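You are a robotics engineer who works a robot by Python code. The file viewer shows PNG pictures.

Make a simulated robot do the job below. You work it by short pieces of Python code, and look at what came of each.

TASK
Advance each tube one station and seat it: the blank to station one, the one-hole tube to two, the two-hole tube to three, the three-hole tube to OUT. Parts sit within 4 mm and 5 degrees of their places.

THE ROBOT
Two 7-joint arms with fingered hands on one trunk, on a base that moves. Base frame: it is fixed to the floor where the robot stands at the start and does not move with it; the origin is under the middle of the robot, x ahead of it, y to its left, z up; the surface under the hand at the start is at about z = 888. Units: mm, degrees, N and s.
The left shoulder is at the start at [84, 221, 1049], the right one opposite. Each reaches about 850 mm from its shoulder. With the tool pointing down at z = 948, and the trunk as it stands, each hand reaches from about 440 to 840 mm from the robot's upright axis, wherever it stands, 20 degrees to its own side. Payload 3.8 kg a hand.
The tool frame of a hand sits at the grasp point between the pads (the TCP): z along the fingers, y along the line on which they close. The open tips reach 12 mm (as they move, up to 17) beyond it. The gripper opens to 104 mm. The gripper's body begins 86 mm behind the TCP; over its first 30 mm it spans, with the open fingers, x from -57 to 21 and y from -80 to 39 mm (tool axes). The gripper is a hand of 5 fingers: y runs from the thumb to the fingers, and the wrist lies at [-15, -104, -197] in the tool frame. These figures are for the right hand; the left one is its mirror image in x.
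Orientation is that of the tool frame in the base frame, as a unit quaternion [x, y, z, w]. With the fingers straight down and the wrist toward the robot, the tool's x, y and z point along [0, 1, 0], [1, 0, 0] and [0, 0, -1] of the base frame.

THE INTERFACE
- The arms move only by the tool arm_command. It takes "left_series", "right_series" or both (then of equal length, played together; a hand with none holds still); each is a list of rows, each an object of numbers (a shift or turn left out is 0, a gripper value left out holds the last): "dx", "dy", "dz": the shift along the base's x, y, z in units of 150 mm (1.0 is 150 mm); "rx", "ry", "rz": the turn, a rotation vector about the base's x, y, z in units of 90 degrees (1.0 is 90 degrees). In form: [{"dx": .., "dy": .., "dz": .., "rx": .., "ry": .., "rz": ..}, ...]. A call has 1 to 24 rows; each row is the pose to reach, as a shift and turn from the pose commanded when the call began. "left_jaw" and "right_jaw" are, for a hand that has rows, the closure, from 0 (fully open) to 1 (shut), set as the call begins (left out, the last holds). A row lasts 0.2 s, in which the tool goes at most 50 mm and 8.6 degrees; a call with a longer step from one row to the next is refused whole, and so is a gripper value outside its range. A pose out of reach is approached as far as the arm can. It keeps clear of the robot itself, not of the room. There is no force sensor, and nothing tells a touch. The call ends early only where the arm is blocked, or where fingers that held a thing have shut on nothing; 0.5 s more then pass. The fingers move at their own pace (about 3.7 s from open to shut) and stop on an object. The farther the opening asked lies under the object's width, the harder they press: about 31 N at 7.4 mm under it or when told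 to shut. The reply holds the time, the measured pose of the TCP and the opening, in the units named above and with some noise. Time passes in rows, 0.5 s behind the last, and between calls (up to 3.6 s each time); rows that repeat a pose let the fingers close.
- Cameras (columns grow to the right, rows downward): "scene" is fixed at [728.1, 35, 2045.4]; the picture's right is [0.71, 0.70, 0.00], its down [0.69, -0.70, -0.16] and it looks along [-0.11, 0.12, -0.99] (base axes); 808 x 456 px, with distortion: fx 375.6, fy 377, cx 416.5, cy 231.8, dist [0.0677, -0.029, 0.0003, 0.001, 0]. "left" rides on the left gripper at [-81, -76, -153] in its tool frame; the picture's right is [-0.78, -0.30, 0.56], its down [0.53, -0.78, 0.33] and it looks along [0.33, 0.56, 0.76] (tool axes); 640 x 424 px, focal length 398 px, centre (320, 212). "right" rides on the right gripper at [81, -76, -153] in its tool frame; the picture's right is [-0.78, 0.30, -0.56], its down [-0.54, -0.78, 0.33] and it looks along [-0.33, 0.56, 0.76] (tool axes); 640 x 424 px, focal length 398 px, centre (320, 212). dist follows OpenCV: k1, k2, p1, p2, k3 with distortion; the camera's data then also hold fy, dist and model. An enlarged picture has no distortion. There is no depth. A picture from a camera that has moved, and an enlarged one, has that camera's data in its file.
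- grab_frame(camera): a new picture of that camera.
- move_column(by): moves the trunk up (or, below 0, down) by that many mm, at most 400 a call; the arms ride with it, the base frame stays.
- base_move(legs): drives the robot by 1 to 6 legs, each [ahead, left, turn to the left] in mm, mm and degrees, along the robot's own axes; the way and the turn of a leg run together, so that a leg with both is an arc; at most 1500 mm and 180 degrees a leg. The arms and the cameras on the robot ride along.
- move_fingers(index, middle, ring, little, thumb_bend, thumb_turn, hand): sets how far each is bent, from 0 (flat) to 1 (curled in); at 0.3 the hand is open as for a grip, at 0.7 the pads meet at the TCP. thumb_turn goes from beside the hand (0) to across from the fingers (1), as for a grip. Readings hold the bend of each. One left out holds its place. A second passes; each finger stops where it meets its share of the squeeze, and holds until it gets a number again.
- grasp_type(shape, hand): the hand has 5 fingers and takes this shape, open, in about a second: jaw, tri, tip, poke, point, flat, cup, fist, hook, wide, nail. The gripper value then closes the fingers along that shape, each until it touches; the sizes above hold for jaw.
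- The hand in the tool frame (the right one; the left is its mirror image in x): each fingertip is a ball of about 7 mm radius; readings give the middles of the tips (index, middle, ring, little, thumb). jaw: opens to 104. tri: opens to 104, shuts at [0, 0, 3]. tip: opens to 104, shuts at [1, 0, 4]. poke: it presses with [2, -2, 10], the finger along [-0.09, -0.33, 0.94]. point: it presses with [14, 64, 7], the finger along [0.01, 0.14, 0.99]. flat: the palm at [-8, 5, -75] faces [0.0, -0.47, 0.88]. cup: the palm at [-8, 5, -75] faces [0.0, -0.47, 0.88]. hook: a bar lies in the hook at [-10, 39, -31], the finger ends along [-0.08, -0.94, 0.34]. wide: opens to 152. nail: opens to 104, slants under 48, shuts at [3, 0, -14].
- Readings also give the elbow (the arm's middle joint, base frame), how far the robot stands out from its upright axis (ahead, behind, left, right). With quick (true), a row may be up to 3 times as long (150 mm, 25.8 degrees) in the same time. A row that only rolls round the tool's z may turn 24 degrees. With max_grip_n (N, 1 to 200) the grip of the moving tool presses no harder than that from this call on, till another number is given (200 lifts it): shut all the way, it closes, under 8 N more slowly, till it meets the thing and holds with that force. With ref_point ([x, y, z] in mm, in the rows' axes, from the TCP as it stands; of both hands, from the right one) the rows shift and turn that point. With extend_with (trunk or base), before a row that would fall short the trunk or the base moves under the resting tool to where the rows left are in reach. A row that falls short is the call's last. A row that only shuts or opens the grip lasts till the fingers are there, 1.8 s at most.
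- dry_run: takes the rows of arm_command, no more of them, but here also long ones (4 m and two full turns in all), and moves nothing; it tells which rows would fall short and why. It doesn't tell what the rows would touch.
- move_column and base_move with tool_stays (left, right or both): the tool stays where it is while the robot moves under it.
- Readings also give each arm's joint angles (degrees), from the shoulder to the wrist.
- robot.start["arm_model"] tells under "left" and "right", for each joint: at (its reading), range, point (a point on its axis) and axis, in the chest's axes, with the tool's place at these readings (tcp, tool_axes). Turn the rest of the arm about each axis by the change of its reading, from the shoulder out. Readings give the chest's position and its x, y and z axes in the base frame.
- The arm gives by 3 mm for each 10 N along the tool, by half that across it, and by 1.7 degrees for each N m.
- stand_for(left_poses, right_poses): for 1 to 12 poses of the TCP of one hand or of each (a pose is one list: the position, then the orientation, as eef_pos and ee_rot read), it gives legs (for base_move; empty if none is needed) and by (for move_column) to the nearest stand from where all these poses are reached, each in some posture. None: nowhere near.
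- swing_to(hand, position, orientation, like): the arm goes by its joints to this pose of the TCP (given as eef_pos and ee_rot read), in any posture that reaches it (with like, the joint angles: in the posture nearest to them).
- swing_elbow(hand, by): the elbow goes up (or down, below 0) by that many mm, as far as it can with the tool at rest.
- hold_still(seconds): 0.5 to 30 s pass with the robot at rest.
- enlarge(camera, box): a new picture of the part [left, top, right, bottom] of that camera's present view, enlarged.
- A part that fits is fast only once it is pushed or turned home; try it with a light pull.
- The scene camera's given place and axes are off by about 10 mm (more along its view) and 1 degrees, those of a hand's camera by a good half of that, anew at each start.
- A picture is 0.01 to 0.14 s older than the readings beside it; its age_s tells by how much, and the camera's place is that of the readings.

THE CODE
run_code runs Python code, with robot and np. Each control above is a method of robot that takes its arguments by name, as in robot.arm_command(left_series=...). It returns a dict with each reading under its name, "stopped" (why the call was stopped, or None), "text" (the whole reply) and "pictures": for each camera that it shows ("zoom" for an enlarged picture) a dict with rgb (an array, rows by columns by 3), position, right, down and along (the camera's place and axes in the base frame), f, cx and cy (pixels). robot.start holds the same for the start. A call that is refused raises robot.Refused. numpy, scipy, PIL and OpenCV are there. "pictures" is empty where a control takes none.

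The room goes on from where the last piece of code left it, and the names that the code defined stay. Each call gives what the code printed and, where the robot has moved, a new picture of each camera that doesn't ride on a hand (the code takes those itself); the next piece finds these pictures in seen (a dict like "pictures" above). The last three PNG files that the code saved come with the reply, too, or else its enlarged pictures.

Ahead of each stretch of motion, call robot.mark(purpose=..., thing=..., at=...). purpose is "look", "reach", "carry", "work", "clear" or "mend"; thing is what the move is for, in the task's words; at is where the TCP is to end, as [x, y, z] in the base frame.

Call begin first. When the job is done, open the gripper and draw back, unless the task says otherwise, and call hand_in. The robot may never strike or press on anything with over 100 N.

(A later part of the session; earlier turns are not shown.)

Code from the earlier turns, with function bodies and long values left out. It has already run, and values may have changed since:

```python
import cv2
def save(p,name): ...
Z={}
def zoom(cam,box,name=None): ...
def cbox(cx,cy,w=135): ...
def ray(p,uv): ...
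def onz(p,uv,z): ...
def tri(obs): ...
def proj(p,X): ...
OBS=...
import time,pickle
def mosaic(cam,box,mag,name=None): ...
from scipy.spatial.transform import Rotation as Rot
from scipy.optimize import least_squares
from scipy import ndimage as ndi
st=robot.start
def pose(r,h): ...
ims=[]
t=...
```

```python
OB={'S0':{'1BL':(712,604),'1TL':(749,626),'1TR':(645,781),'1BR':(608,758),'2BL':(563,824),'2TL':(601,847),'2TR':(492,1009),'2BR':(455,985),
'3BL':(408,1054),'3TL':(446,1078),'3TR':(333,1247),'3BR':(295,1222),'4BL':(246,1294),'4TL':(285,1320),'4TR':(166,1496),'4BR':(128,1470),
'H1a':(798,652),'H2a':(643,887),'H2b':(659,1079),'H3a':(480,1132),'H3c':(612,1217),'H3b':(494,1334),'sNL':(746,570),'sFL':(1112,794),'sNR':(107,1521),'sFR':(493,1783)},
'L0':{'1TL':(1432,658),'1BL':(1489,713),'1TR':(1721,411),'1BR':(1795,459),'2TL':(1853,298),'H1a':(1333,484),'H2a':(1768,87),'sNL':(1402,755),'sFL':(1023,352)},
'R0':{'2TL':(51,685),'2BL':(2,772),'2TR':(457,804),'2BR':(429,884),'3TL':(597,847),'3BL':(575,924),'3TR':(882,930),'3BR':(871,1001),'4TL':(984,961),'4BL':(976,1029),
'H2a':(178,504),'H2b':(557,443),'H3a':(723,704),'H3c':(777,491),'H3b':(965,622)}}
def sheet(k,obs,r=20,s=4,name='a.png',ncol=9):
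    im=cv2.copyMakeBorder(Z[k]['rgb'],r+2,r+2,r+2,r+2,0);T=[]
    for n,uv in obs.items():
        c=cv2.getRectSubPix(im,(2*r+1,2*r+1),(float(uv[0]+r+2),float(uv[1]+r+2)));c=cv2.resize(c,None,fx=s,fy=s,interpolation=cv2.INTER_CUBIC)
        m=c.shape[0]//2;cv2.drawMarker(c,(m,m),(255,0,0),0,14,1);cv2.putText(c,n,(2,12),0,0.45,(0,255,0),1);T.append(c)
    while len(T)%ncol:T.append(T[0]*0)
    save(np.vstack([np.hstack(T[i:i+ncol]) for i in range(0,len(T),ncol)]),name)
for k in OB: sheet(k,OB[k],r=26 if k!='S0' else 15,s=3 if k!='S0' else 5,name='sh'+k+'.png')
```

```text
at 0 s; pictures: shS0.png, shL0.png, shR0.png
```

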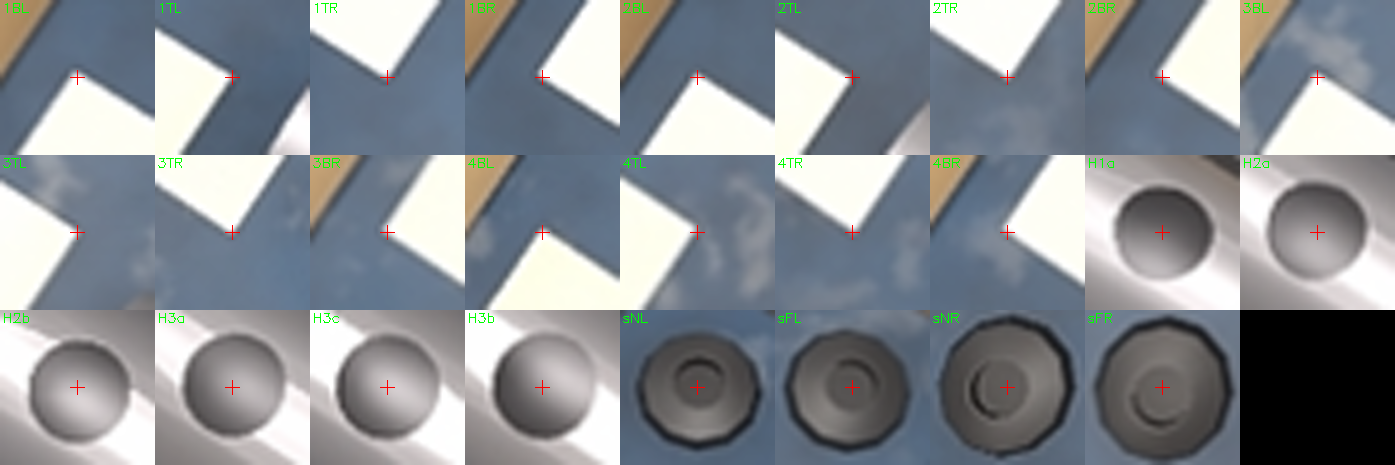

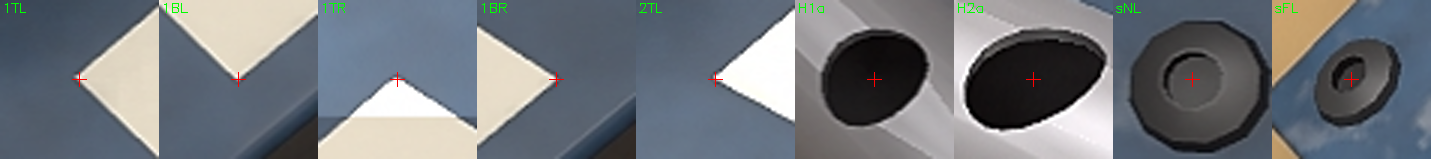

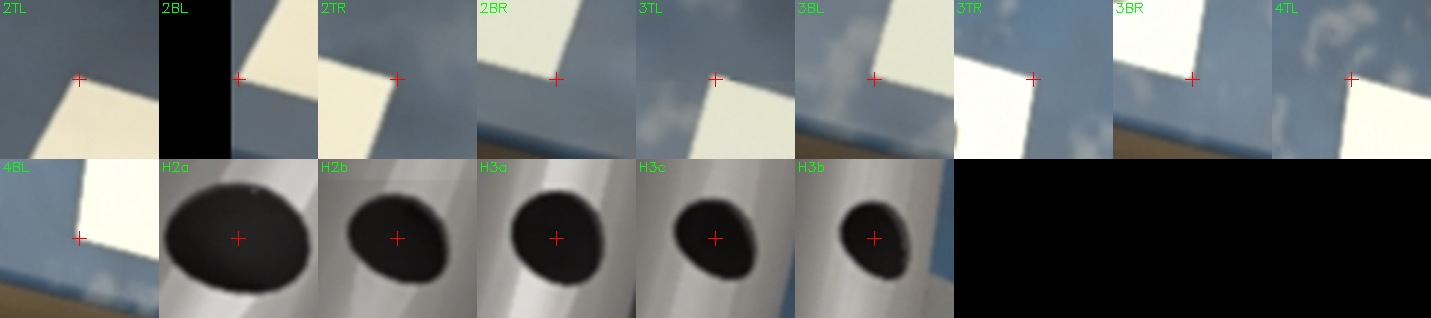

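```python
TIPN=np.array([[5.6,58.5,3.3],[-10.6,58.7,4.3],[-27.9,59.3,0],[-42.6,57.1,-19],[0,-59.3,2]])
TIPO={'left':[(882,549),(816,599.5),(737,633.5),(601.5,652),(1080,1235)],'right':[(1081,551),(1147,602.5),(1225.5,639),(1366,657),(891,1255)]}
TIPS=[4,3,3,8,10]
MIR=[((571,452),(1434,453)),((808,945),(1192,968))]
def camR(p): return np.stack([p['right'],p['down'],p['along']],1)
def orth(M): u,s,v=np.linalg.svd(M);return u@v
# nominal mounts
MOUNT={}
for k,h in [('L0','left'),('R0','right')]:
    P,R=pose(st,h);MOUNT[h]=(np.array([81.3*(1 if h=='right' else -1),-76.4,-153.3]),orth(R.T@camR(Z[k])))
CORR={'scene':np.zeros(6),'left':np.zeros(6),'right':np.zeros(6)}
def fix(p,c=None,v=None):
    c=CORR[p['cam']] if c is None else c
    R=orth(camR(p));pos=p['position']+R@c[:3];R=R@Rot.from_rotvec(np.radians(c[3:])).as_matrix()
    if v is not None: pos=pos+v[:3];R=Rot.from_rotvec(np.radians(v[3:])).as_matrix()@R
    q=dict(p);q.update(position=pos,right=R[:,0],down=R[:,1],along=R[:,2]);return q
def toolcam(h,c=None):
    t,R=MOUNT[h];return fix(dict(position=t,right=R[:,0],down=R[:,1],along=R[:,2],f=Z['L0']['f'],cx=Z['L0']['cx'],cy=Z['L0']['cy'],cam=h),c)
def grp(n): return 0 if n[0] in '1234' else 1 if n[0]=='H' else 2 if n[0]=='s' else None
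VC={}
def BA(usetips=True,verbose=True):
    names=sorted({n for k in OB for n in OB[k]});views=[k for k in OB if Z[k]['cam']!='scene']
    X0=[]
    for n in names:
        k=[k for k in OB if n in OB[k]][0];X0.append(onz(fix(Z[k]),OB[k][n],{0:908,1:965,2:911,None:930}[grp(n)]))
    M0=[ray(toolcam('right'),m[1])[0]+90*ray(toolcam('right'),m[1])[1] for m in MIR]
    x0=np.concatenate([np.zeros(18),[908,965,911],np.zeros(6*len(views)),np.ravel(X0),np.ravel(M0)])
    def un(x):
        C=dict(zip(['scene','left','right'],x[:18].reshape(3,6)));zs=x[18:21];i=21+6*len(views)
        V=dict(zip(views,x[21:i].reshape(-1,6)));X=dict(zip(names,x[i:i+3*len(names)].reshape(-1,3)));M=x[i+3*len(names):].reshape(-1,3)
        return C,zs,V,X,M
    def res(x,rep=False):
        C,zs,V,X,M=un(x);r=[C['scene']/[8,8,14,.8,.8,.8],C['left']/[5,5,6,.5,.5,.5],C['right']/[5,5,6,.5,.5,.5]]
        for k in views:r.append(V[k]/[.5,.5,.5,.06,.06,.06])
        for k in OB:
            q=fix(Z[k],C[Z[k]['cam']],V.get(k));e=proj(q,np.array([X[n] for n in OB[k]]))-np.array(list(OB[k].values()))
            s=np.array([(0.6 if Z[k]['cam']=='scene' else (2 if n[0]=='H' else 1)) for n in OB[k]])
            r.append((e/s[:,None]).ravel())
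            if rep:print(k,'rms',np.sqrt((e**2).mean()).round(2),'max',np.abs(e).max().round(1),list(OB[k])[np.abs(e).max(1).argmax()])
        r.append(np.array([(X[n][2]-zs[grp(n)])/(0.05 if grp(n)!=1 else .3) for n in names if grp(n) is not None]))
        if usetips:
            for j,h in enumerate(['left','right']):
                m=np.array([-1 if h=='left' else 1,1,1]);q=toolcam(h,C[h]);e=proj(q,TIPN*m)-TIPO[h];r.append((e/np.array(TIPS)[:,None]).ravel())
                e2=proj(q,M*m)-np.array([a[j] for a in MIR]);r.append(e2.ravel()/2)
                if rep:print(h,e.ravel(),e2.ravel())
        else: r.append((M-np.array(M0)).ravel())
        return np.concatenate(r)
    s=least_squares(res,x0,x_scale='jac');C,zs,V,X,M=un(s.x)
    sd=np.sqrt(np.diag(np.linalg.pinv(s.jac.T@s.jac)))
    if verbose:
        res(s.x,True);print('cost',s.cost,'z',zs,sd[18:21])
        for i,c in enumerate(C):print(c,C[c],sd[6*i:6*i+6])
        print('sd pt',un(sd)[3]['3TL'])
    return C,zs,V,X
C,zs,V,X=BA(False);print(X['H3a'],X['H1a'])
C,zs,V,X=BA(True);CORR.update(C);VC.update(V)
for n in X:print(n,X[n])
```

```text
S0 rms 0.2 max 0.5 2TL
L0 rms 0.47 max 1.3 H1a
R0 rms 0.54 max 1.5 H3a
cost 8.160894653060595 z [891.38 949.27 894.09] [8.42 7.48 8.48]
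scene [ 5.06  5.44  3.75 -0.46  0.56  0.04] [ 5.5   5.96 11.63  0.29  0.27  0.32]
left [ 0.8  -0.75 -4.22  0.04  0.24 -0.37] [3.78 4.25 4.08 0.34 0.24 0.3 ]
right [-2.73  0.5  -0.88 -0.21 -0.35  0.3 ] [3.75 3.74 4.13 0.35 0.28 0.29]
sd pt [4.71 4.73 8.42]
[579.79 -20.44 949.24] [509.84 315.59 949.28]
S0 rms 0.41 max 1.4 2BL
L0 rms 1.51 max 4.5 H2a
R0 rms 1.08 max 2.4 H3b
left [ -3.97  -0.09   1.91  -2.15   0.71   2.2    9.62   1.89 -18.22  -3.61] [-4.72 -3.29  0.12  2.67]
right [ 0.03  1.21 -2.4  -0.99  3.49  1.37 -4.57  0.72 -6.36  0.82] [-4.48  3.29  0.13 -2.64]
cost 64.01821055964137 z [886.94 945.06 891.98] [3.64 3.18 3.59]
scene [-2.48  5.04 20.76 -0.01  1.07 -0.13] [4.59 4.83 4.74 0.24 0.23 0.11]
left [ 7.86  1.7  -2.   -0.56 -1.04  0.09] [0.52 0.46 1.48 0.09 0.09 0.16]
right [-2.04  3.3   3.01  0.11 -2.17  0.43] [0.49 0.44 1.52 0.09 0.08 0.14]
sd pt [1.84 1.42 3.64]
1BL [432.4  322.58 886.94]
1BR [456.75 205.7  886.94]
1TL [459.35 328.59 886.94]
1TR [483.72 211.47 886.94]
2BL [466.31 156.95 886.94]
2BR [491.83  38.69 886.94]
2TL [493.94 162.96 886.94]
2TR [519.03  44.54 886.94]
3BL [501.91 -10.56 886.94]
3BR [ 526.98 -127.27  886.94]
3TL [529.13  -4.5  886.94]
3TR [ 554.05 -121.31  886.94]
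4BL [ 537.22 -176.18  886.94]
4BR [ 562.33 -293.57  886.94]
4TL [ 564.55 -170.33  886.93]
4TR [ 588.94 -288.11  886.94]
H1a [504.96 322.59 945.14]
H2a [540.25 156.5  944.86]
H2b [626.93  83.09 945.16]
H3a [575.33 -10.22 945.07]
H3b [662.27 -83.57 945.02]
H3c [663.34   8.73 945.08]
sFL [696.94 409.65 891.98]
sFR [ 838.12 -264.6   891.98]
sNL [432.69 352.96 891.98]
sNR [ 575.58 -319.92  891.98]
at 0 s; pictures: none, as the robot has not moved
```

```python
MIR=[((571,452),(1434,453))]
C,zs,V,X=BA(True);CORR.update(C);VC.update(V)
def F(k): return fix(Z[k],None,VC.get(k))
d=X['H1a']-X['H3a'];print('pitch',np.linalg.norm(d)/2,np.degrees(np.arctan2(-d[0],d[1])))
d=X['1TL']-X['4TL'];print('pitch',np.linalg.norm(d)/3,np.degrees(np.arctan2(-d[0],d[1])))
print('table spots',tri([(F('S0'),(896,463)),(F('L0'),(1115,913))]),tri([(F('S0'),(992,85)),(F('L0'),(1115,913))])[0][:0])
c=onz(F('L0'),(1405,815),zs[0]);print('corner',c,[ (h,proj(F('L0'),c-[0,0,h])[0]) for h in (12,16,20,24)])
print('blank end',tri([(F('S0'),(1178,414)),(F('L0'),(772,836))]))
def rect(k,z,c,ang,W,H,s=4):
    # top view: picture up = direction ang, left = +v
    u=np.array([np.cos(np.radians(ang)),np.sin(np.radians(ang)),0]);v=np.array([-u[1],u[0],0])
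    jj,ii=np.meshgrid(np.arange(W*s),np.arange(H*s))
    P=np.array([c[0],c[1],z])+((H*s/2-ii)/s)[...,None]*u+((W*s/2-jj)/s)[...,None]*v
    uv=proj(F(k),P.reshape(-1,3)).reshape(H*s,W*s,2).astype(np.float32)
    return cv2.remap(Z[k]['rgb'],uv[...,0],uv[...,1],cv2.INTER_LINEAR)
save(rect('S0',zs[1]-15,(610,180),12,1100,400,s=2)[:,:],'a.png')
```

```text
S0 rms 0.4 max 1.3 2BL
L0 rms 1.4 max 4.0 H2a
R0 rms 1.09 max 2.7 H3b
left [ -4.29  -0.42   1.61  -2.59   0.48   1.61   9.65   0.92 -19.44  -6.76] [-4.88 -0.34]
right [ 0.06  1.93 -2.48 -0.32  3.29  2.08 -4.94  1.82 -7.28  1.09] [-4.68  0.38]
cost 59.39074962978709 z [889.12 946.79 894.12] [3.66 3.19 3.61]
scene [-2.64  5.48 23.4   0.06  1.   -0.11] [4.58 4.82 4.73 0.24 0.23 0.11]
left [ 7.65  2.38 -2.56 -0.4  -0.95  0.01] [0.52 0.51 1.49 0.11 0.09 0.16]
right [-1.91  2.54  2.81 -0.07 -2.2   0.34] [0.49 0.5  1.53 0.1  0.08 0.14]
sd pt [1.85 1.42 3.66]
pitch 169.4613444544979 11.929998249457135
pitch 169.30204897212707 11.894936168183195
table spots (array([442.41, 482.13, 865.1 ]), [0.8, 0.8]) []
corner [414.76 361.65 889.12] [(12, array([1414.99,  822.43])), (16, array([1418.22,  824.84])), (20, array([1421.4 ,  827.21])), (24, array([1424.54,  829.55]))]
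blank end (array([553.03, 628.91, 881.07]), [0.0, 0.0])
at 0 s; pictures: none, as the robot has not moved
```

```python
def BA(usetips=True,verbose=True,tipoff=0.01,zplate=None):
    names=sorted({n for k in OB for n in OB[k]});views=[k for k in OB if Z[k]['cam']!='scene']
    X0=[]
    for n in names:
        k=[k for k in OB if n in OB[k]][0];X0.append(onz(Z[k],OB[k][n],{0:888,1:946,2:891,None:920}[grp(n)]))
    x0=np.concatenate([np.zeros(18),[888,946,891],np.zeros(6*len(views)),np.ravel(X0),[0]])
    def un(x):
        C=dict(zip(['scene','left','right'],x[:18].reshape(3,6)));zs=x[18:21];i=21+6*len(views)
        V=dict(zip(views,x[21:i].reshape(-1,6)));X=dict(zip(names,x[i:i+3*len(names)].reshape(-1,3)))
        return C,zs,V,X,x[-1]
    def res(x,rep=False):
        C,zs,V,X,dz=un(x);r=[C['scene']/[8,8,16,.8,.8,.8],C['left']/[5,5,7,.5,.5,.5],C['right']/[5,5,7,.5,.5,.5],[dz/tipoff]]
        if zplate: r.append([(zs[0]-888)/zplate])
        for k in views:r.append(V[k]/[.5,.5,.5,.06,.06,.06])
        for k in OB:
            q=fix(Z[k],C[Z[k]['cam']],V.get(k));e=proj(q,np.array([X[n] for n in OB[k]]))-np.array(list(OB[k].values()))
            s=np.array([(0.6 if Z[k]['cam']=='scene' else (2 if n[0]=='H' else 1)) for n in OB[k]])
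            r.append((e/s[:,None]).ravel())
            if rep:print(k,'rms',np.sqrt((e**2).mean()).round(2),'max',np.abs(e).max().round(1),list(OB[k])[np.abs(e).max(1).argmax()],V.get(k))
        r.append(np.array([(X[n][2]-zs[grp(n)])/(0.05 if grp(n)!=1 else .3) for n in names if grp(n) is not None]))
        if usetips:
            for j,h in enumerate(['left','right']):
                m=np.array([-1 if h=='left' else 1,1,1]);q=toolcam(h,C[h]);e=proj(q,TIPN*m+[0,0,dz])-TIPO[h];r.append((e/np.array(TIPS)[:,None]).ravel())
                if rep:print(h,e.ravel())
            for h,t,uv,s in XT:
                e=proj(toolcam(h,C[h]),np.array(t)+[0,0,dz])[0]-uv;r.append(e/s)
                if rep:print('xt',h,e)
        return np.concatenate(r)
    s=least_squares(res,x0,x_scale='jac');C,zs,V,X,dz=un(s.x)
    sd=np.sqrt(np.diag(np.linalg.pinv(s.jac.T@s.jac)))
    if verbose:
        res(s.x,True);print('cost',s.cost,'z',zs,sd[18:21],'dz',dz,sd[-1])
        for i,c in enumerate(C):print(c,C[c],sd[6*i:6*i+6])
        d=X['1TL']-X['4TL'];print('H3c',X['H3c'],un(sd)[3]['H3c'],'H1a',X['H1a'],'pitch',np.linalg.norm(d)/3,np.degrees(np.arctan2(-d[0],d[1])));print()
    return C,zs,V,X
XT=[]
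C,zs,V,X=BA(True,tipoff=10)
C,zs,V,X=BA(True)
CORR.update(C);VC.update(V)
```

```text
S0 rms 0.2 max 0.5 sNL None
L0 rms 0.43 max 0.9 H1a [-0.02 -0.02 -0.05 -0.01  0.    0.  ]
R0 rms 0.55 max 1.6 H3a [-0.01  0.02  0.05  0.   -0.   -0.01]
left [-1.83 -0.73  1.95 -2.42 -1.37  1.99  5.74  0.68 -5.9   5.67]
right [ 1.19  0.78 -2.85 -1.45  1.59  0.9  -6.84  0.68  8.66  1.43]
cost 11.966258207188131 z [890.81 948.65 893.51] [5.99 5.44 6.06] dz -6.072122830394909 3.8150025740442337
scene [ 5.37  4.16  5.58 -0.36  0.6   0.01] [4.69 5.17 7.77 0.28 0.24 0.22]
left [-0.94  1.34 -4.1  -0.08  0.24 -0.33] [2.32 1.71 3.14 0.31 0.22 0.2 ]
right [-5.32  0.3  -1.72 -0.19 -0.47  0.27] [2.33 1.75 3.21 0.33 0.25 0.17]
H3c [667.4    1.58 948.66] [3.56 2.02 5.45] H1a [508.19 318.55 948.67] pitch 171.75149315971782 11.77827875840023

S0 rms 0.2 max 0.6 sNL None
L0 rms 0.44 max 1.0 H1a [-0.02 -0.01 -0.04 -0.    0.    0.01]
R0 rms 0.55 max 1.6 H3a [-0.    0.    0.06  0.   -0.   -0.01]
left [-1.83 -0.59  2.03 -2.35 -1.18  2.03  6.13  0.77 -6.    4.61]
right [ 1.17  0.88 -2.93 -1.39  1.43  0.95 -7.14  0.81  8.48  0.71]
cost 13.233132599749823 z [884.83 942.7  887.44] [4.67 3.96 4.72] dz -4.1726340185192095e-05 0.009999970650254791
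scene [ 5.24  4.41 11.43 -0.39  0.59  0.01] [4.69 5.17 6.85 0.28 0.24 0.22]
left [ 2.41  3.19  0.22 -0.12  0.25 -0.31] [0.97 1.26 1.58 0.31 0.22 0.2 ]
right [-8.63  2.15  2.7  -0.24 -0.48  0.25] [1.04 1.32 1.61 0.33 0.25 0.17]
H3c [667.07   1.57 942.71] [3.55 2.02 3.97] H1a [507.87 318.54 942.72] pitch 171.76303070254457 11.774278014409848
at 0 s; pictures: none, as the robot has not moved
```

```python
C,zs,V,X=BA(True,tipoff=1.5,zplate=2,verbose=False);CORR.update(C);VC.update(V);print(zs,X['H3c'])
def Rz(a): return Rot.from_euler('z',a,degrees=True).as_matrix()
# tube frame: origin bend centre, x toward the bend apex, y toward long leg
def cl(Rb,Ll,Ls,step=4):
    P=[];T=[]
    for s in np.arange(-Ll+4,0,step):P.append([s,Rb,0]);T.append([1,0,0])
    for a in np.linspace(np.pi/2,-np.pi/2,int(np.pi*45/step)):P.append([Rb*np.cos(a),Rb*np.sin(a),0]);T.append([np.sin(a),-np.cos(a),0])
    for s in np.arange(-step,-Ls+3,-step):P.append([s,-Rb,0]);T.append([-1,0,0])
    return np.array(P,float),np.array(T,float)
def tR(t): return Rot.from_euler('xyz',t[3:6],degrees=True).as_matrix()
def sil(q,t,sh,step=4):
    r,Rb,Ll,Ls=sh;P,T=cl(Rb,Ll,Ls,step);R=tR(t);P=P@R.T+t[:3];T=T@R.T
    d=P-q['position'];d=d-(d*T).sum(1)[:,None]*T;D=np.linalg.norm(d,axis=1)[:,None];d=d/D;n=np.cross(T,d)
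    out=[];nn=[]
    for sg in (1,-1):
        S=P+sg*r*np.sqrt(1-(r/D)**2)*n-r*(r/D)*d;a=proj(q,S);tt=proj(q,S+T)-a;tt/=np.linalg.norm(tt,axis=1)[:,None]
        m=np.stack([-tt[:,1],tt[:,0]],1);m*=np.sign((m*(proj(q,S+sg*n)-a)).sum(1))[:,None];out.append(a);nn.append(m)
    return np.vstack(out),np.vstack(nn)
def ends(q,t,sh):
    r,Rb,Ll,Ls=sh;a=np.linspace(0,2*np.pi,40);R=tR(t)
    return [proj(q,np.stack([a*0-L,y+r*np.cos(a),r*np.sin(a)],1)@R.T+t[:3]) for L,y in ((Ll,Rb),(Ls,-Rb))]
def draw(im,q,t,sh,col=(255,0,0)):
    a,n=sil(q,t,sh)
    for p in np.vstack([a]+ends(q,t,sh)):
        if np.all(np.abs(p)<5000):cv2.circle(im,(int(round(p[0]*8)),int(round(p[1]*8))),9,col,-1,cv2.LINE_AA,3)
    return im
sh=[15,45.6,150,80];A=11.78;U=Rz(A)[:,0];Vv=Rz(A)[:,1]
TB={}
for i in (1,2,3): TB[i]=np.r_[X['H%da'%i]+U*128-Vv*45.6-[0,0,14.5],0,0,A]
e1=onz(F('S0'),(1193,252),883);e2=onz(F('S0'),(1179,414),883);ap=onz(F('S0'),(1378,506),883);print(e1,e2,ap)
TB[0]=np.r_[ap-45.6*Rz(1)[:,0],0,0,1]
im=Z['S0']['rgb'].copy()
for i in TB:draw(im,F('S0'),TB[i],sh)
save(im[200:1460,400:1460],'a.png')
im=Z['R0']['rgb'].copy()
for i in (1,2,3):draw(im,F('R0'),TB[i],sh)
save(im[:850,:1100],'b.png')
```

```text
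[887.66 945.23 890.27] [665.86   2.19 945.24]
[488.64 714.3  883.  ] [558.64 623.84 883.  ] [692.9 667.8 883. ]
at 0 s; pictures: a.png, b.png
```

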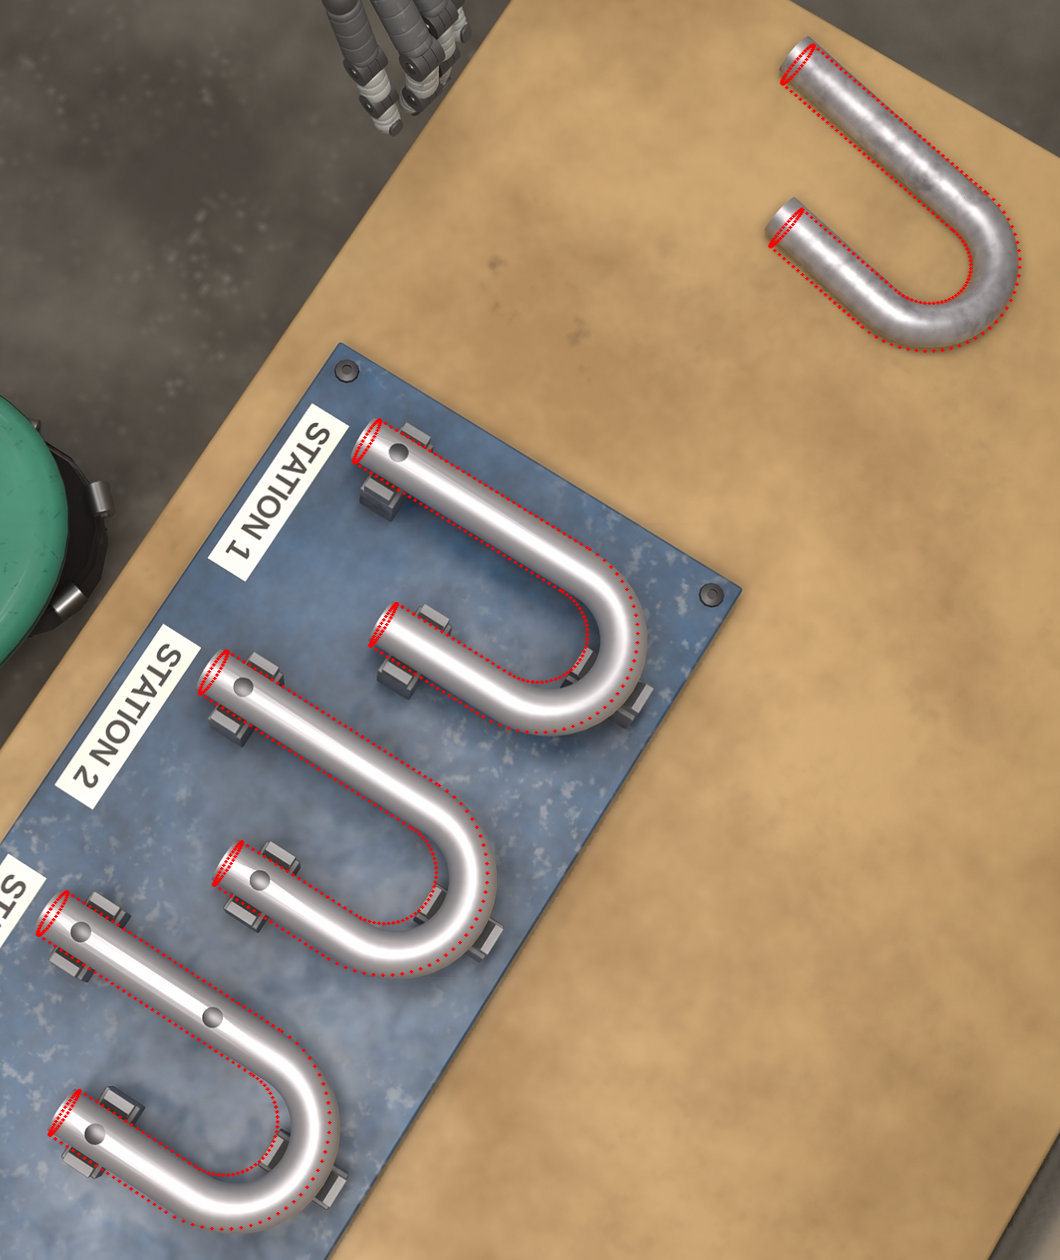

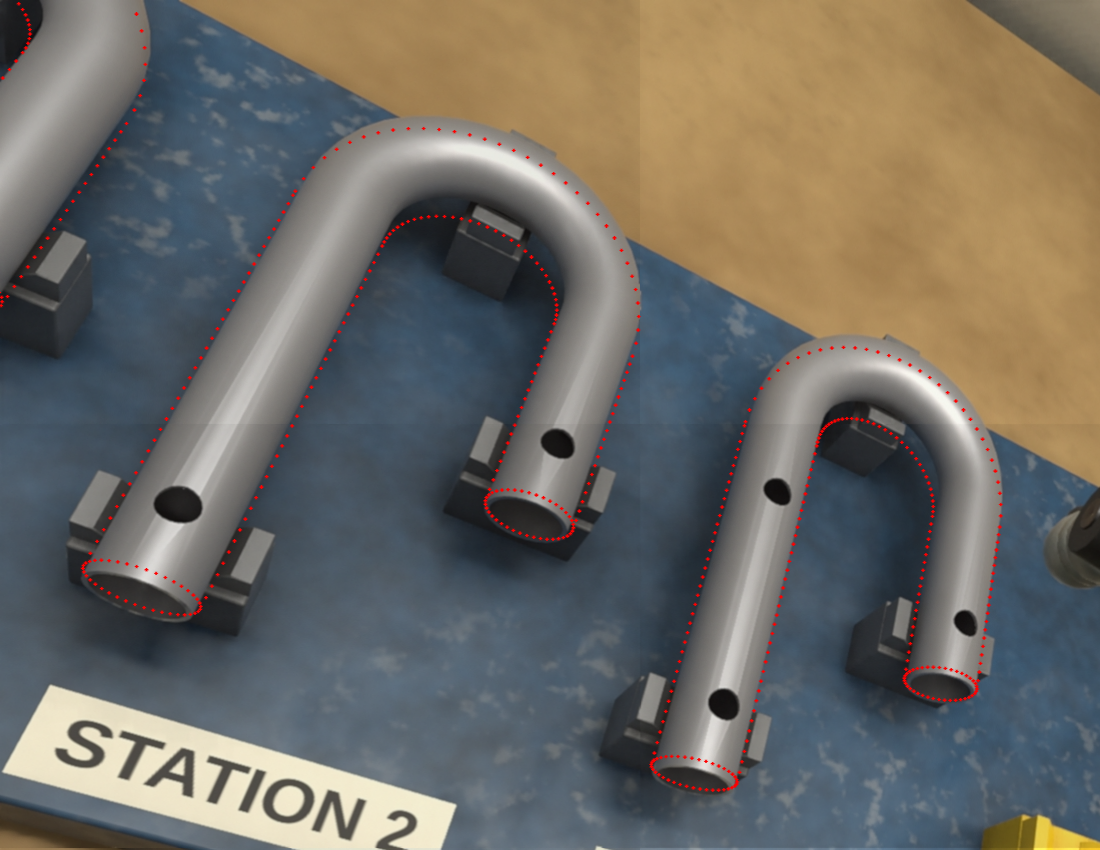

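```python
LAB={}
def lab(k):
    if k not in LAB or LAB[k][0] is not Z[k]['rgb']:
        im=cv2.GaussianBlur(Z[k]['rgb'].astype(np.float32),(0,0),0.8)+8
        l=np.log(im);LAB[k]=(Z[k]['rgb'],np.stack([l[...,2]-l[...,0],0.35*l[...,1]],-1))
    return LAB[k][1]
def edges(k,a,n,w):
    L=lab(k);s=np.arange(-w,w+.01,0.5);P=a[:,None]+s[None,:,None]*n[:,None]
    pr=cv2.remap(L,P[...,0].astype(np.float32),P[...,1].astype(np.float32),cv2.INTER_LINEAR)
    g=np.linalg.norm(np.gradient(pr,axis=1),axis=2);g=ndi.gaussian_filter1d(g,1,axis=1);j=g.argmax(1)
    ok=(g.max(1)>0.012)&(j>0)&(j<len(s)-1)&(a[:,0]>w)&(a[:,1]>w)&(a[:,0]<L.shape[1]-w)&(a[:,1]<L.shape[0]-w)
    return a+s[j][:,None]*n,ok
def fit_tubes(items,T0,sh,free,freesh=False,ws=(5,3,2,1.5)):
    # items: (tube, view); free: tube -> indices ; window in mm
    T={i:np.array(T0[i],float) for i in free};sh=list(sh)
    for w in ws:
        D=[]
        for i,k in items:
            q=F(k);a,n=sil(q,T[i],sh);sc=q['f']/np.linalg.norm(T[i][:3]-q['position']);e,ok=edges(k,a,n,w*sc);D.append((i,q,e,n,ok,sc))
        def un(x):
            T2={};j=0
            for i in free:
                t=T[i].copy();t[free[i]]+=x[j:j+len(free[i])];j+=len(free[i]);T2[i]=t
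            return T2,([sh[0]+x[j],sh[1]+x[j+1]]+sh[2:] if freesh else sh)
        def res(x):
            T2,s2=un(x);return np.concatenate([(((sil(q,T2[i],s2)[0]-e)*n).sum(1)/sc)[ok] for i,q,e,n,ok,sc in D])
        s=least_squares(res,np.zeros(sum(len(v) for v in free.values())+2*freesh),loss='cauchy',f_scale=w/6);T,sh=un(s.x)
    print('median res',np.median(np.abs(s.fun)).round(2),len(s.fun));return T,sh
T0={i:TB[i]+np.r_[U*7,0,0,0] for i in (1,2,3)};sh=[14,45.6,157,87]
T1,sh=fit_tubes([(1,'S0'),(2,'S0'),(3,'S0'),(1,'L0'),(2,'R0'),(3,'R0')],T0,sh,{i:[0,1,2,3,4,5] for i in (1,2,3)},True)
TB.update(T1);print(sh);[print(i,TB[i]) for i in (1,2,3)]
T1,_=fit_tubes([(0,'S0')],TB,sh,{0:[0,1,2,5]});print(T1)
print('table',tri([(F('S0'),(896,463)),(F('L0'),(1115,913))]),'blank end',tri([(F('S0'),(1178,414)),(F('L0'),(772,836))]))
TB.update(T1)
im=Z['S0']['rgb'].copy()
for i in TB:draw(im,F('S0'),TB[i],sh)
TB[4]=TB[3]+np.r_[(TB[3]-TB[1])[:2]/2,0,0,0,0];draw(im,F('S0'),TB[4],sh)
save(im[200:1760,200:1460],'a.png')
im=Z['R0']['rgb'].copy()
for i in (1,2,3,4):draw(im,F('R0'),TB[i],sh)
save(im[:1000,:1350],'b.png')
```

```text
median res 0.15 1082
[np.float64(14.075539995191765), np.float64(45.137271250815985), 157, 87]
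1 [649.52 301.34 932.73   0.02   0.34  11.74]
2 [684.72 134.47 932.06  -0.86   0.6   11.82]
3 [719.8  -33.15 932.39  -1.07   0.34  11.63]
median res 0.34 186
{0: array([647.21, 680.02, 861.43,   0.  ,   0.  ,  -0.51])}
table (array([445.24, 478.9 , 860.64]), [0.5, 0.5]) blank end (array([557.1 , 626.94, 873.47]), [1.2, 1.2])
at 0 s; pictures: a.png, b.png
```

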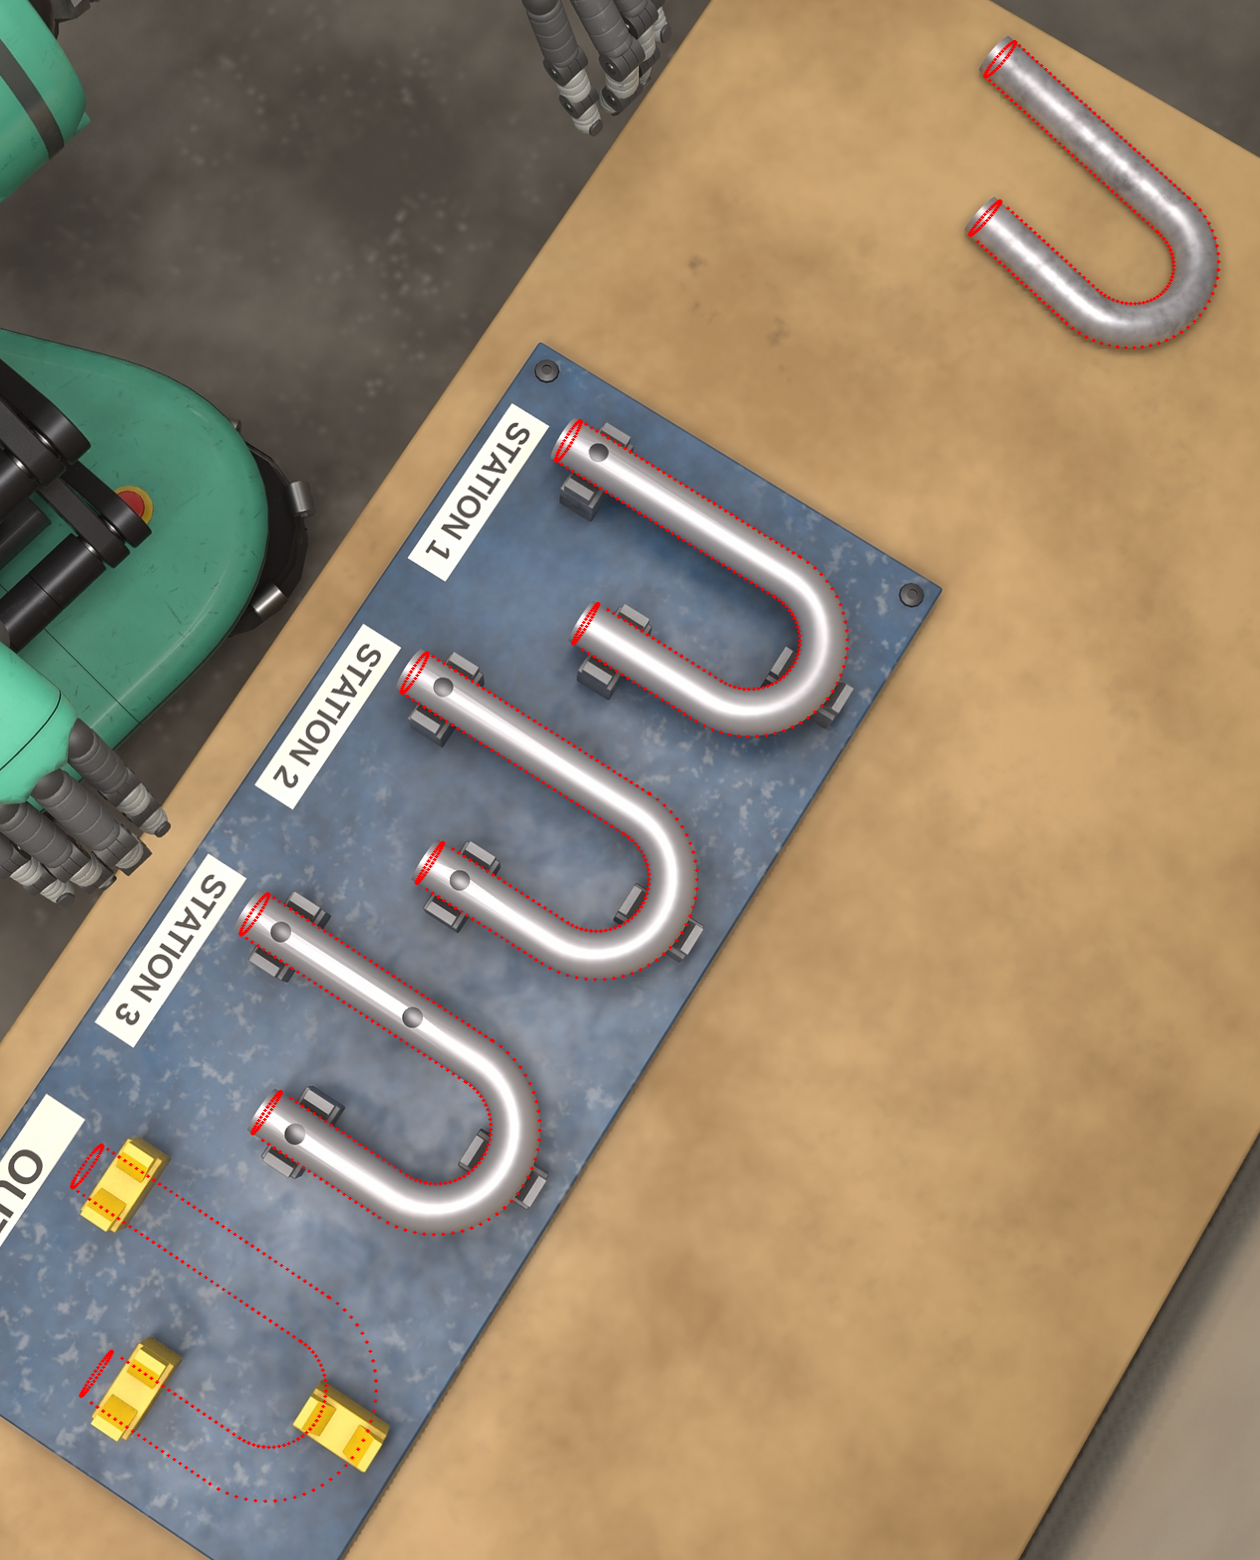

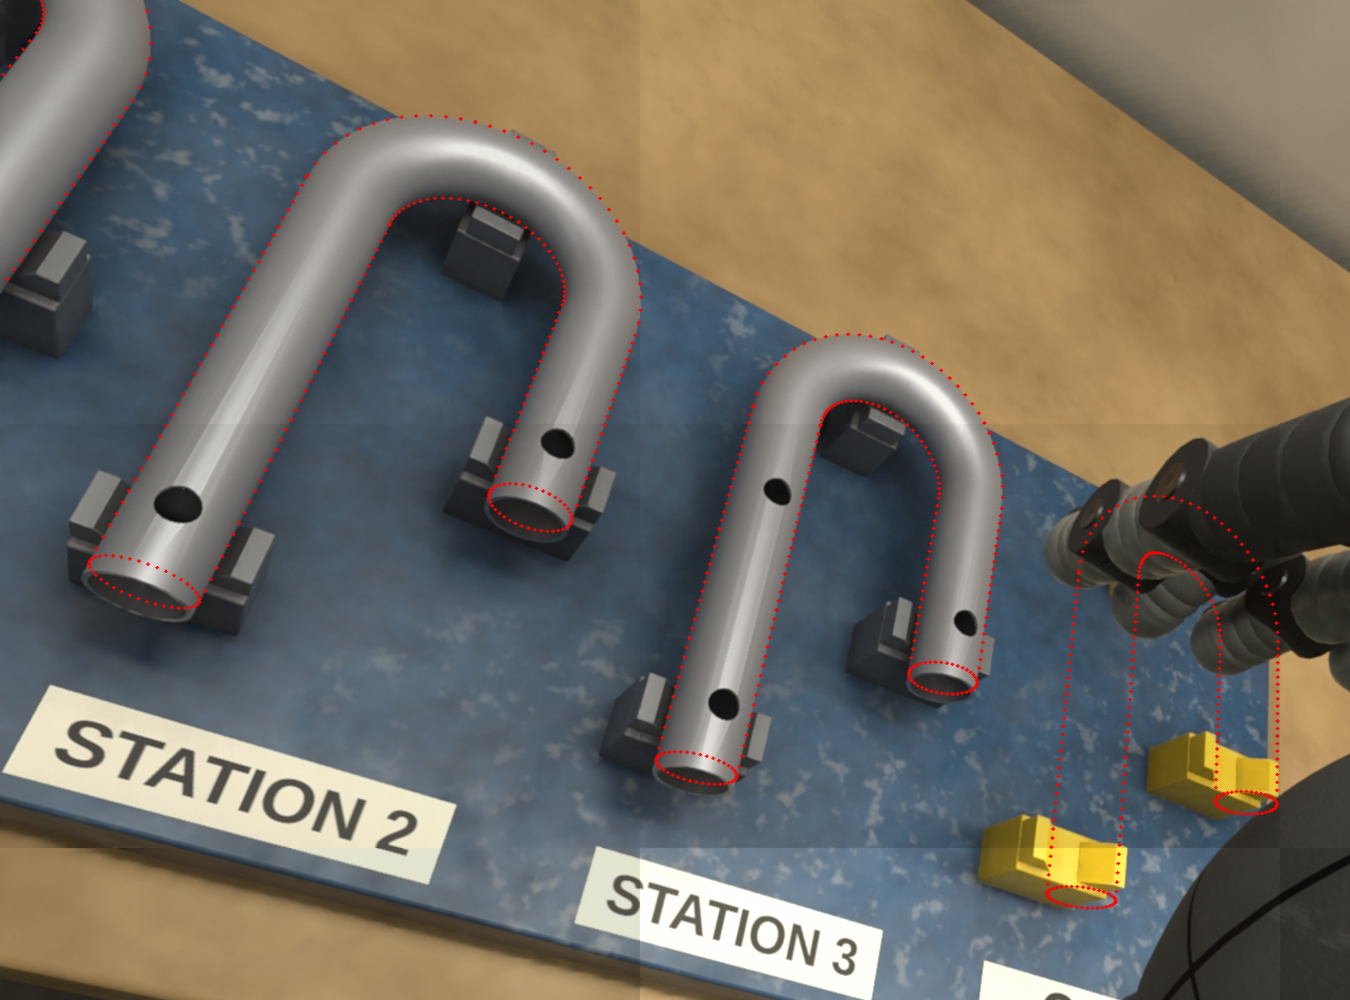

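```python
sh=[14,45,160,90]
T0=dict(TB);T0[0]=TB[0].copy();o=F('S0')['position'];T0[0][:3]=o+(TB[0][:3]-o)*(876-o[2])/(TB[0][2]-o[2])
T1,_=fit_tubes([(0,'S0')],T0,sh,{0:[0,1,5]});TB.update(T1);print(TB[0])
RD=np.array([[0,1,0],[1,0,0],[0,0,-1.]])
CMD={h:(pose(st,h)[0],RD.copy()) for h in('left','right')}
def rows(h,poses,base=None):
    P0,R0=base or CMD[h];out=[]
    for P,R in poses:
        d=(np.array(P)-P0)/150;w=Rot.from_matrix(R@R0.T).as_rotvec(degrees=True)/90
        out.append(dict(zip(['dx','dy','dz','rx','ry','rz'],map(float,np.r_[d,w]))))
    return out
def gp(t,yaw=90,dz=6,u=-33):
    return t[:3]+Rz(t[5])@np.array([u,45,dz]),Rz(t[5]+yaw)@RD
def up(p,d): return p[0]+[0,0,d],p[1]
seq=[up(gp(TB[3]),90),gp(TB[3]),up(gp(TB[3]),50),up(gp(TB[4]),50),gp(TB[4]),up(gp(TB[4]),60),up(gp(TB[2]),60),gp(TB[2]),up(gp(TB[2]),60),up(gp(TB[1]),60),gp(TB[1])]
r=robot.dry_run(right_series=rows('right',seq));print(r['text'],r.keys())
for yaw in (-90,90):
    seq=[up(gp(TB[0],yaw),90),gp(TB[0],yaw),up(gp(TB[0],yaw),110),up(gp(TB[1],yaw),50),gp(TB[1],yaw),gp(TB[2],yaw)]
    print(yaw,robot.dry_run(left_series=rows('left',seq))['text'])
def pl(p): return [float(a) for a in np.r_[p[0],Rot.from_matrix(p[1]).as_quat()]]
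for h in ('left','right'):
  for yaw in (-90,90):
    print(h,yaw,robot.stand_for(**{h+'_poses':[pl(p) for p in [gp(TB[0],yaw),up(gp(TB[0],yaw),110),up(gp(TB[1],yaw),50),gp(TB[1],yaw)]]})['text'])
```

```text
median res 0.43 186
[647.78 672.23 876.     0.     0.    -0.24]
right hand would fall short: row 1, 2, 3, 4, 5, 6, 7, 8, 9, 10, 11 (row 1: joint 7 at its end (1 is at the shoulder); short by 127.0 mm and 51.0 degrees; no clear posture reaches the last pose from here; it does with the base 141.0 mm ahead and 141.0 to the left; with extend_with the robot looks for a place from which the rows are in reach)
right fingertips at the last pose, as now bent (base frame): [[590.0, 395.0, 937.0], [607.0, 399.0, 936.0], [623.0, 403.0, 940.0], [638.0, 404.0, 959.0], [620.0, 281.0, 938.0]] dict_keys(['stopped', 'text', 'right hand would fall short', 'right fingertips at the last pose, as now bent (base frame)', 'pictures'])
-90 left hand would fall short: row 1, 2, 3, 4 (row 1: the arm is stretched; short by 181.0 mm and 37.0 degrees; another posture of the arm reaches the last pose; with extend_with the robot looks for a place from which the rows are in reach)
left fingertips at the last pose, as now bent (base frame): [[648.0, 113.0, 935.0], [665.0, 116.0, 934.0], [682.0, 118.0, 938.0], [696.0, 124.0, 957.0], [630.0, 229.0, 936.0]]
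90 left hand would fall short: row 1, 2, 3, 4, 6 (row 1: the arm is stretched; short by 33.0 mm and 7.0 degrees; another posture of the arm reaches the last pose; with extend_with the robot looks for a place from which the rows are in reach)
left fingertips at the last pose, as now bent (base frame): [[636.0, 229.0, 935.0], [619.0, 227.0, 934.0], [602.0, 224.0, 938.0], [588.0, 218.0, 957.0], [654.0, 114.0, 936.0]]
left -90 legs: [[225.0, 225.0, 0.0]]
by: 0.0
left 90 legs: [[150.0, 75.0, 0.0]]
by: 0.0
right -90 legs: [[75.0, 900.0, 0.0]]
by: 0.0
right 90 legs: [[150.0, 375.0, 0.0], [0.0, 0.0, 30.0]]
by: 0.0
at 0 s; pictures: scene
```

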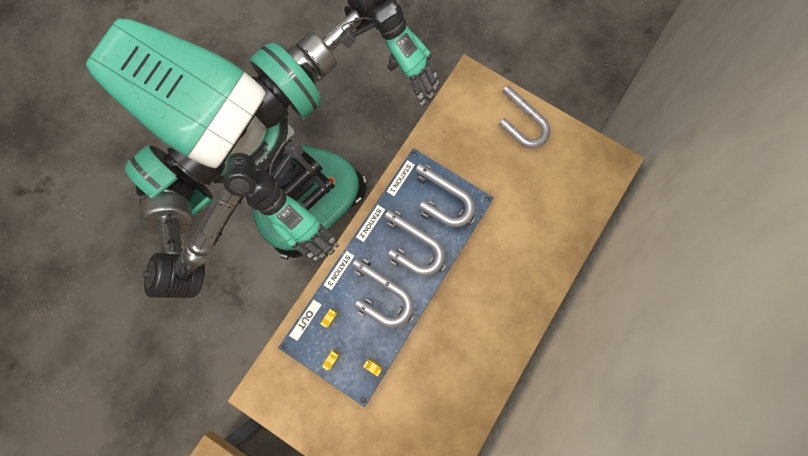

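```python
AM={h:{k:np.array(v,float) for k,v in st['arm_model'][h].items()} for h in('left','right')}
def rod(a,th):
    K=np.array([[0,-a[2],a[1]],[a[2],0,-a[0]],[-a[1],a[0],0]]);return np.eye(3)+np.sin(th)*K+(1-np.cos(th))*K@K
for h in AM: AM[h]['axis']/=np.linalg.norm(AM[h]['axis'],axis=1)[:,None]
def chest(r): return np.array(r['chest position']),orth(np.array(r['chest axes']).T)
def fk(h,q,ch):
    m=AM[h];R=ch[1].copy();t=ch[0].copy();pts=[];ax=[]
    for i in range(7):
        pts.append(R@m['point'][i]+t);ax.append(R@m['axis'][i])
        Ri=rod(m['axis'][i],np.radians(q[i]-m['at'][i]));t=t+R@(m['point'][i]-Ri@m['point'][i]);R=R@Ri
    return R@m['tcp']+t,R@orth(m['tool_axes'].T),np.array(pts),np.array(ax)
def ik(h,P,R,ch,q0,it=60,mar=3):
    q=np.array(q0,float);lo,hi=AM[h]['range'][:,0]+mar,AM[h]['range'][:,1]-mar
    for _ in range(it):
        p,r,pts,ax=fk(h,q,ch);e=np.r_[(P-p)/300,Rot.from_matrix(R@r.T).as_rotvec()]
        if np.linalg.norm(e)<1e-3:break
        J=np.vstack([np.cross(ax,p-pts).T/300,ax.T]);dq=J.T@np.linalg.solve(J@J.T+1e-3*np.eye(6),e)
        b=((q<=lo)&(dq<0))|((q>=hi)&(dq>0))
        if b.any():J[:,b]=0;dq=J.T@np.linalg.solve(J@J.T+1e-3*np.eye(6),e)
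        dq=np.degrees(dq);dq*=min(1,20/max(np.abs(dq).max(),1e-9));q=np.clip(q+dq,lo,hi)
    return q,np.linalg.norm(e)
ch0=chest(st)
for h in AM:
    p,r,pts,ax=fk(h,st[h+'_joint angles'],ch0);print(p,r,pts)
rng=np.random.default_rng(0)
def sols(h,p,ch,n=30):
    S=[]
    for i in range(n):
        q,e=ik(h,*p,ch,rng.uniform(*AM[h]['range'].T))
        if e<2e-3:S.append(np.r_[q,fk(h,q,ch)[2][3]])
    return np.array(sorted(S,key=lambda s:s[-1])).round(0)
for yaw in (90,-90):
    for i in (3,4):print(yaw,i);print(sols('right',gp(TB[i],yaw),ch0))
```

```text
[ 363.18  391.67 1147.79] [[ 0.  1. -0.]
 [ 1. -0.  0.]
 [ 0. -0. -1.]] [[  82.78  153.   1048.45]
 [  82.78  222.   1048.44]
 [  82.03  309.6  1050.32]
 [  95.7   513.49 1079.91]
 [ 151.9   497.72 1171.92]
 [ 258.94  406.77 1345.18]
 [ 292.    406.66 1301.22]]
[ 469.64  -16.78 1169.68] [[-0.  1. -0.]
 [ 1.  0.  0.]
 [ 0. -0. -1.]] [[  82.79 -151.2  1048.48]
 [  82.79 -220.2  1048.49]
 [ 157.59 -251.17 1081.99]
 [ 334.43 -299.29 1177.07]
 [ 361.55 -219.56 1246.38]
 [ 365.23  -31.94 1366.91]
 [ 398.35  -31.9  1322.98]]
90 3
[]
90 4
[]
-90 3
[]
-90 4
[[ 103.  -17.   11.   19.  130.  104.  -99.  365. -141. 1067.]
 [ 103.  -17.   15.   19.  -54. -104.   80.  364. -140. 1068.]
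 [ 103.  -17.   15.   19.  126.  104. -100.  364. -140. 1068.]
 [ 103.  -17.   12.   19.  -52. -104.   81.  365. -141. 1069.]
 [ 104.  -18.   19.   19.  -59. -103.   80.  364. -139. 1069.]
 [ 113.   -5.  -90.   19.   56. -103.   95.  368. -168. 1090.]
 [ 113.  -12.  -76.    5.   40. -100.   89.  359. -131. 1093.]
 [ 117.   -5. -113.   19. -100.  100.  -83.  367. -166. 1099.]
 [ 121.  -20.  144.   17.    3.   90.  -93.  359. -137. 1102.]
 [ 121.  -20.  144.   17.    3.   90.  -93.  359. -137. 1102.]
 [ 121.  -20.  144.   17.    3.   90.  -93.  359. -137. 1102.]
 [ 119.   -6. -123.   19.  -90.   98.  -83.  366. -164. 1102.]
 [ 119.   -6. -122.   19.   89.  -99.   97.  366. -165. 1102.]
 [ 119.   -6. -126.   19.  -87.   98.  -83.  365. -163. 1103.]
 [ 120.   -6. -126.   19.  -87.   98.  -83.  365. -164. 1104.]
 [ 111.  -15.   13.    5.  131.  100.  -94.  362. -150. 1105.]
 [ 111.  -15.    0.    5.  -37. -100.   86.  361. -147. 1105.]]
at 0 s; pictures: none, as the robot has not moved
```

```python
q=F('S0')
for n,uv,zz in [('base front',(508,705),(50,150,250)),('base front2',(470,810),(50,150,250)),('knee',(345,735),(500,700,850)),('knee2',(318,762),(500,700,850)),('corner',(992,85),(862,)),('edge',(10,1525),(862,))]:
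    print(n,[onz(q,uv,z).round(0) for z in zz])
E0=onz(q,(992,85),862);print('edge dist along U',E0@U)
mosaic('scene',[60,0,420,330],3,'Sb');save(Z['Sb'],'a.png')
def rel(p,b):
    # pose as seen if the base had moved by b=(x,y,heading) from the present stand
    R=Rz(-b[2]);o=np.array([-5.2,-2.7,0]);return R@(p[0]-[b[0],b[1],0])+o,R@p[1]
def short(r): 
    t=r['text'].split('\n')[0];return t[:150]
for b in [(100,50,12),(120,50,12),(130,0,12),(100,150,12),(100,200,6),(90,250,6)]:
    print(b,'gap',(E0-[b[0],b[1],0])@U)
    for yaw in (90,-90):
        seq=[up(gp(TB[3],yaw),90),gp(TB[3],yaw),up(gp(TB[4],yaw),40),gp(TB[4],yaw),up(gp(TB[2],yaw),50),gp(TB[2],yaw),up(gp(TB[1],yaw),50),gp(TB[1],yaw)]
        print('  R',yaw,short(robot.dry_run(right_series=rows('right',[rel(p,b) for p in seq]))))
        seq=[up(gp(TB[1],yaw),50),gp(TB[1],yaw),up(gp(TB[2],yaw),40),gp(TB[2],yaw),up(gp(TB[0],yaw),100),gp(TB[0],yaw)]
        print('  L',yaw,short(robot.dry_run(left_series=rows('left',[rel(p,b) for p in seq]))))
```

```text
base front [array([137., 285.,  50.]), array([168., 272., 150.]), array([198., 260., 250.])]
base front2 [array([192., 174.,  50.]), array([219., 167., 150.]), array([247., 160., 250.])]
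knee [array([194., 114., 500.]), array([264., 104., 700.]), array([317.,  97., 850.])]
knee2 [array([195.,  82., 500.]), array([265.,  76., 700.]), array([318.,  72., 850.])]
corner [array([304., 721., 862.])]
edge [array([ 533., -382.,  862.])]
edge dist along U 444.65707409183943
(100, 50, 12) gap 336.5554854099615
  R 90 right hand would fall short: row 1, 2, 3, 4, 5, 6, 7, 8 (row 1: joint 7 at its end (1 is at the shoulder); short by 93.0 mm and 39.0 degrees; another 
  L 90 left hand would fall short: row 1, 2, 3, 4, 5 (row 1: joint 2, 6 at its end (1 is at the shoulder); short by 34.0 mm and 9.0 degrees; another posture 
  R -90 right hand would fall short: row 7, 8 (row 7: joint 2, 6 at its end (1 is at the shoulder); short by 113.0 mm and 0.0 degrees; no clear posture reache
  L -90 left hand would fall short: row 3, 4, 5, 6 (row 3: joint 2 at its end (1 is at the shoulder); short by 20.0 mm and 0.0 degrees; no clear posture reach
(120, 50, 12) gap 316.9767111757122
  R 90 right hand would fall short: row 1, 2, 3, 4, 5, 6, 7, 8 (row 1: joint 7 at its end (1 is at the shoulder); short by 86.0 mm and 37.0 degrees; another 
  L 90 left hand would fall short: row 1, 2, 3, 4, 5 (row 1: joint 2, 6 at its end (1 is at the shoulder); short by 25.0 mm and 7.0 degrees; another posture 
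  R -90 right hand would fall short: row 7, 8 (row 7: joint 2, 6 at its end (1 is at the shoulder); short by 106.0 mm and 0.0 degrees; no clear posture reache
  L -90 left hand would fall short: row 5, 6 (row 5: joint 2, 6 at its end (1 is at the shoulder); short by 143.0 mm and 3.0 degrees; no clear posture reaches
(130, 0, 12) gap 317.39504156921913
  R 90 right hand would fall short: row 1, 2, 3, 4, 5, 6, 7, 8 (row 1: joint 7 at its end (1 is at the shoulder); short by 69.0 mm and 35.0 degrees; another 
  L 90 left hand would fall short: row 3, 4, 5 (row 3: joint 2, 6 at its end (1 is at the shoulder); short by 144.0 mm and 0.0 degrees; another posture of th
  R -90 right hand would fall short: row 7, 8 (row 7: joint 2, 6 at its end (1 is at the shoulder); short by 156.0 mm and 0.0 degrees; no clear posture reache
  L -90 left hand would fall short: row 5, 6 (row 5: joint 6 at its end (1 is at the shoulder); short by 183.0 mm and 4.0 degrees; no clear posture reaches th
(100, 150, 12) gap 316.1400503886983
  R 90 right hand would fall short: row 1, 2, 3, 4, 5, 6, 7, 8 (row 1: joint 7 at its end (1 is at the shoulder); short by 132.0 mm and 42.0 degrees; another
  L 90 left hand would fall short: row 1, 2, 3, 4, 5 (row 1: joint 2, 6 at its end (1 is at the shoulder); short by 95.0 mm and 22.0 degrees; another posture
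  R -90 right hand would fall short: row 7 (row 7: joint 2, 6 at its end (1 is at the shoulder); short by 10.0 mm and 0.0 degrees; another posture of the arm 
  L -90 left hand would fall short: row 3, 4, 5, 6 (row 3: joint 2 at its end (1 is at the shoulder); short by 98.0 mm and 0.0 degrees; no clear posture reach
(100, 200, 6) gap 305.93233287806675
  R 90 right hand would fall short: row 1, 2, 3, 4, 5, 6, 7, 8 (row 1: joint 7 at its end (1 is at the shoulder); short by 142.0 mm and 48.0 degrees; another
  L 90 left hand would fall short: row 1, 2, 3, 4, 5 (row 1: joint 2, 6 at its end (1 is at the shoulder); short by 94.0 mm and 24.0 degrees; another posture
  R -90 every row is in reach
  L -90 left hand would fall short: row 3, 4, 5 (row 3: joint 2 at its end (1 is at the shoulder); short by 78.0 mm and 0.0 degrees; another posture of the ar
(90, 250, 6) gap 305.51400248455974
  R 90 right hand would fall short: row 1, 2, 3, 4, 5, 6, 7, 8 (row 1: joint 7 at its end (1 is at the shoulder); short by 173.0 mm and 50.0 degrees; another
  L 90 left hand would fall short: row 1, 2, 3, 4, 5 (row 1: joint 2, 6 at its end (1 is at the shoulder); short by 133.0 mm and 30.0 degrees; another postur
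  R -90 every row is in reach
  L -90 left hand would fall short: row 3, 4, 5 (row 3: joint 2 at its end (1 is at the shoulder); short by 129.0 mm and 0.0 degrees; another posture of the a
at 0 s; pictures: scene, a.png
```

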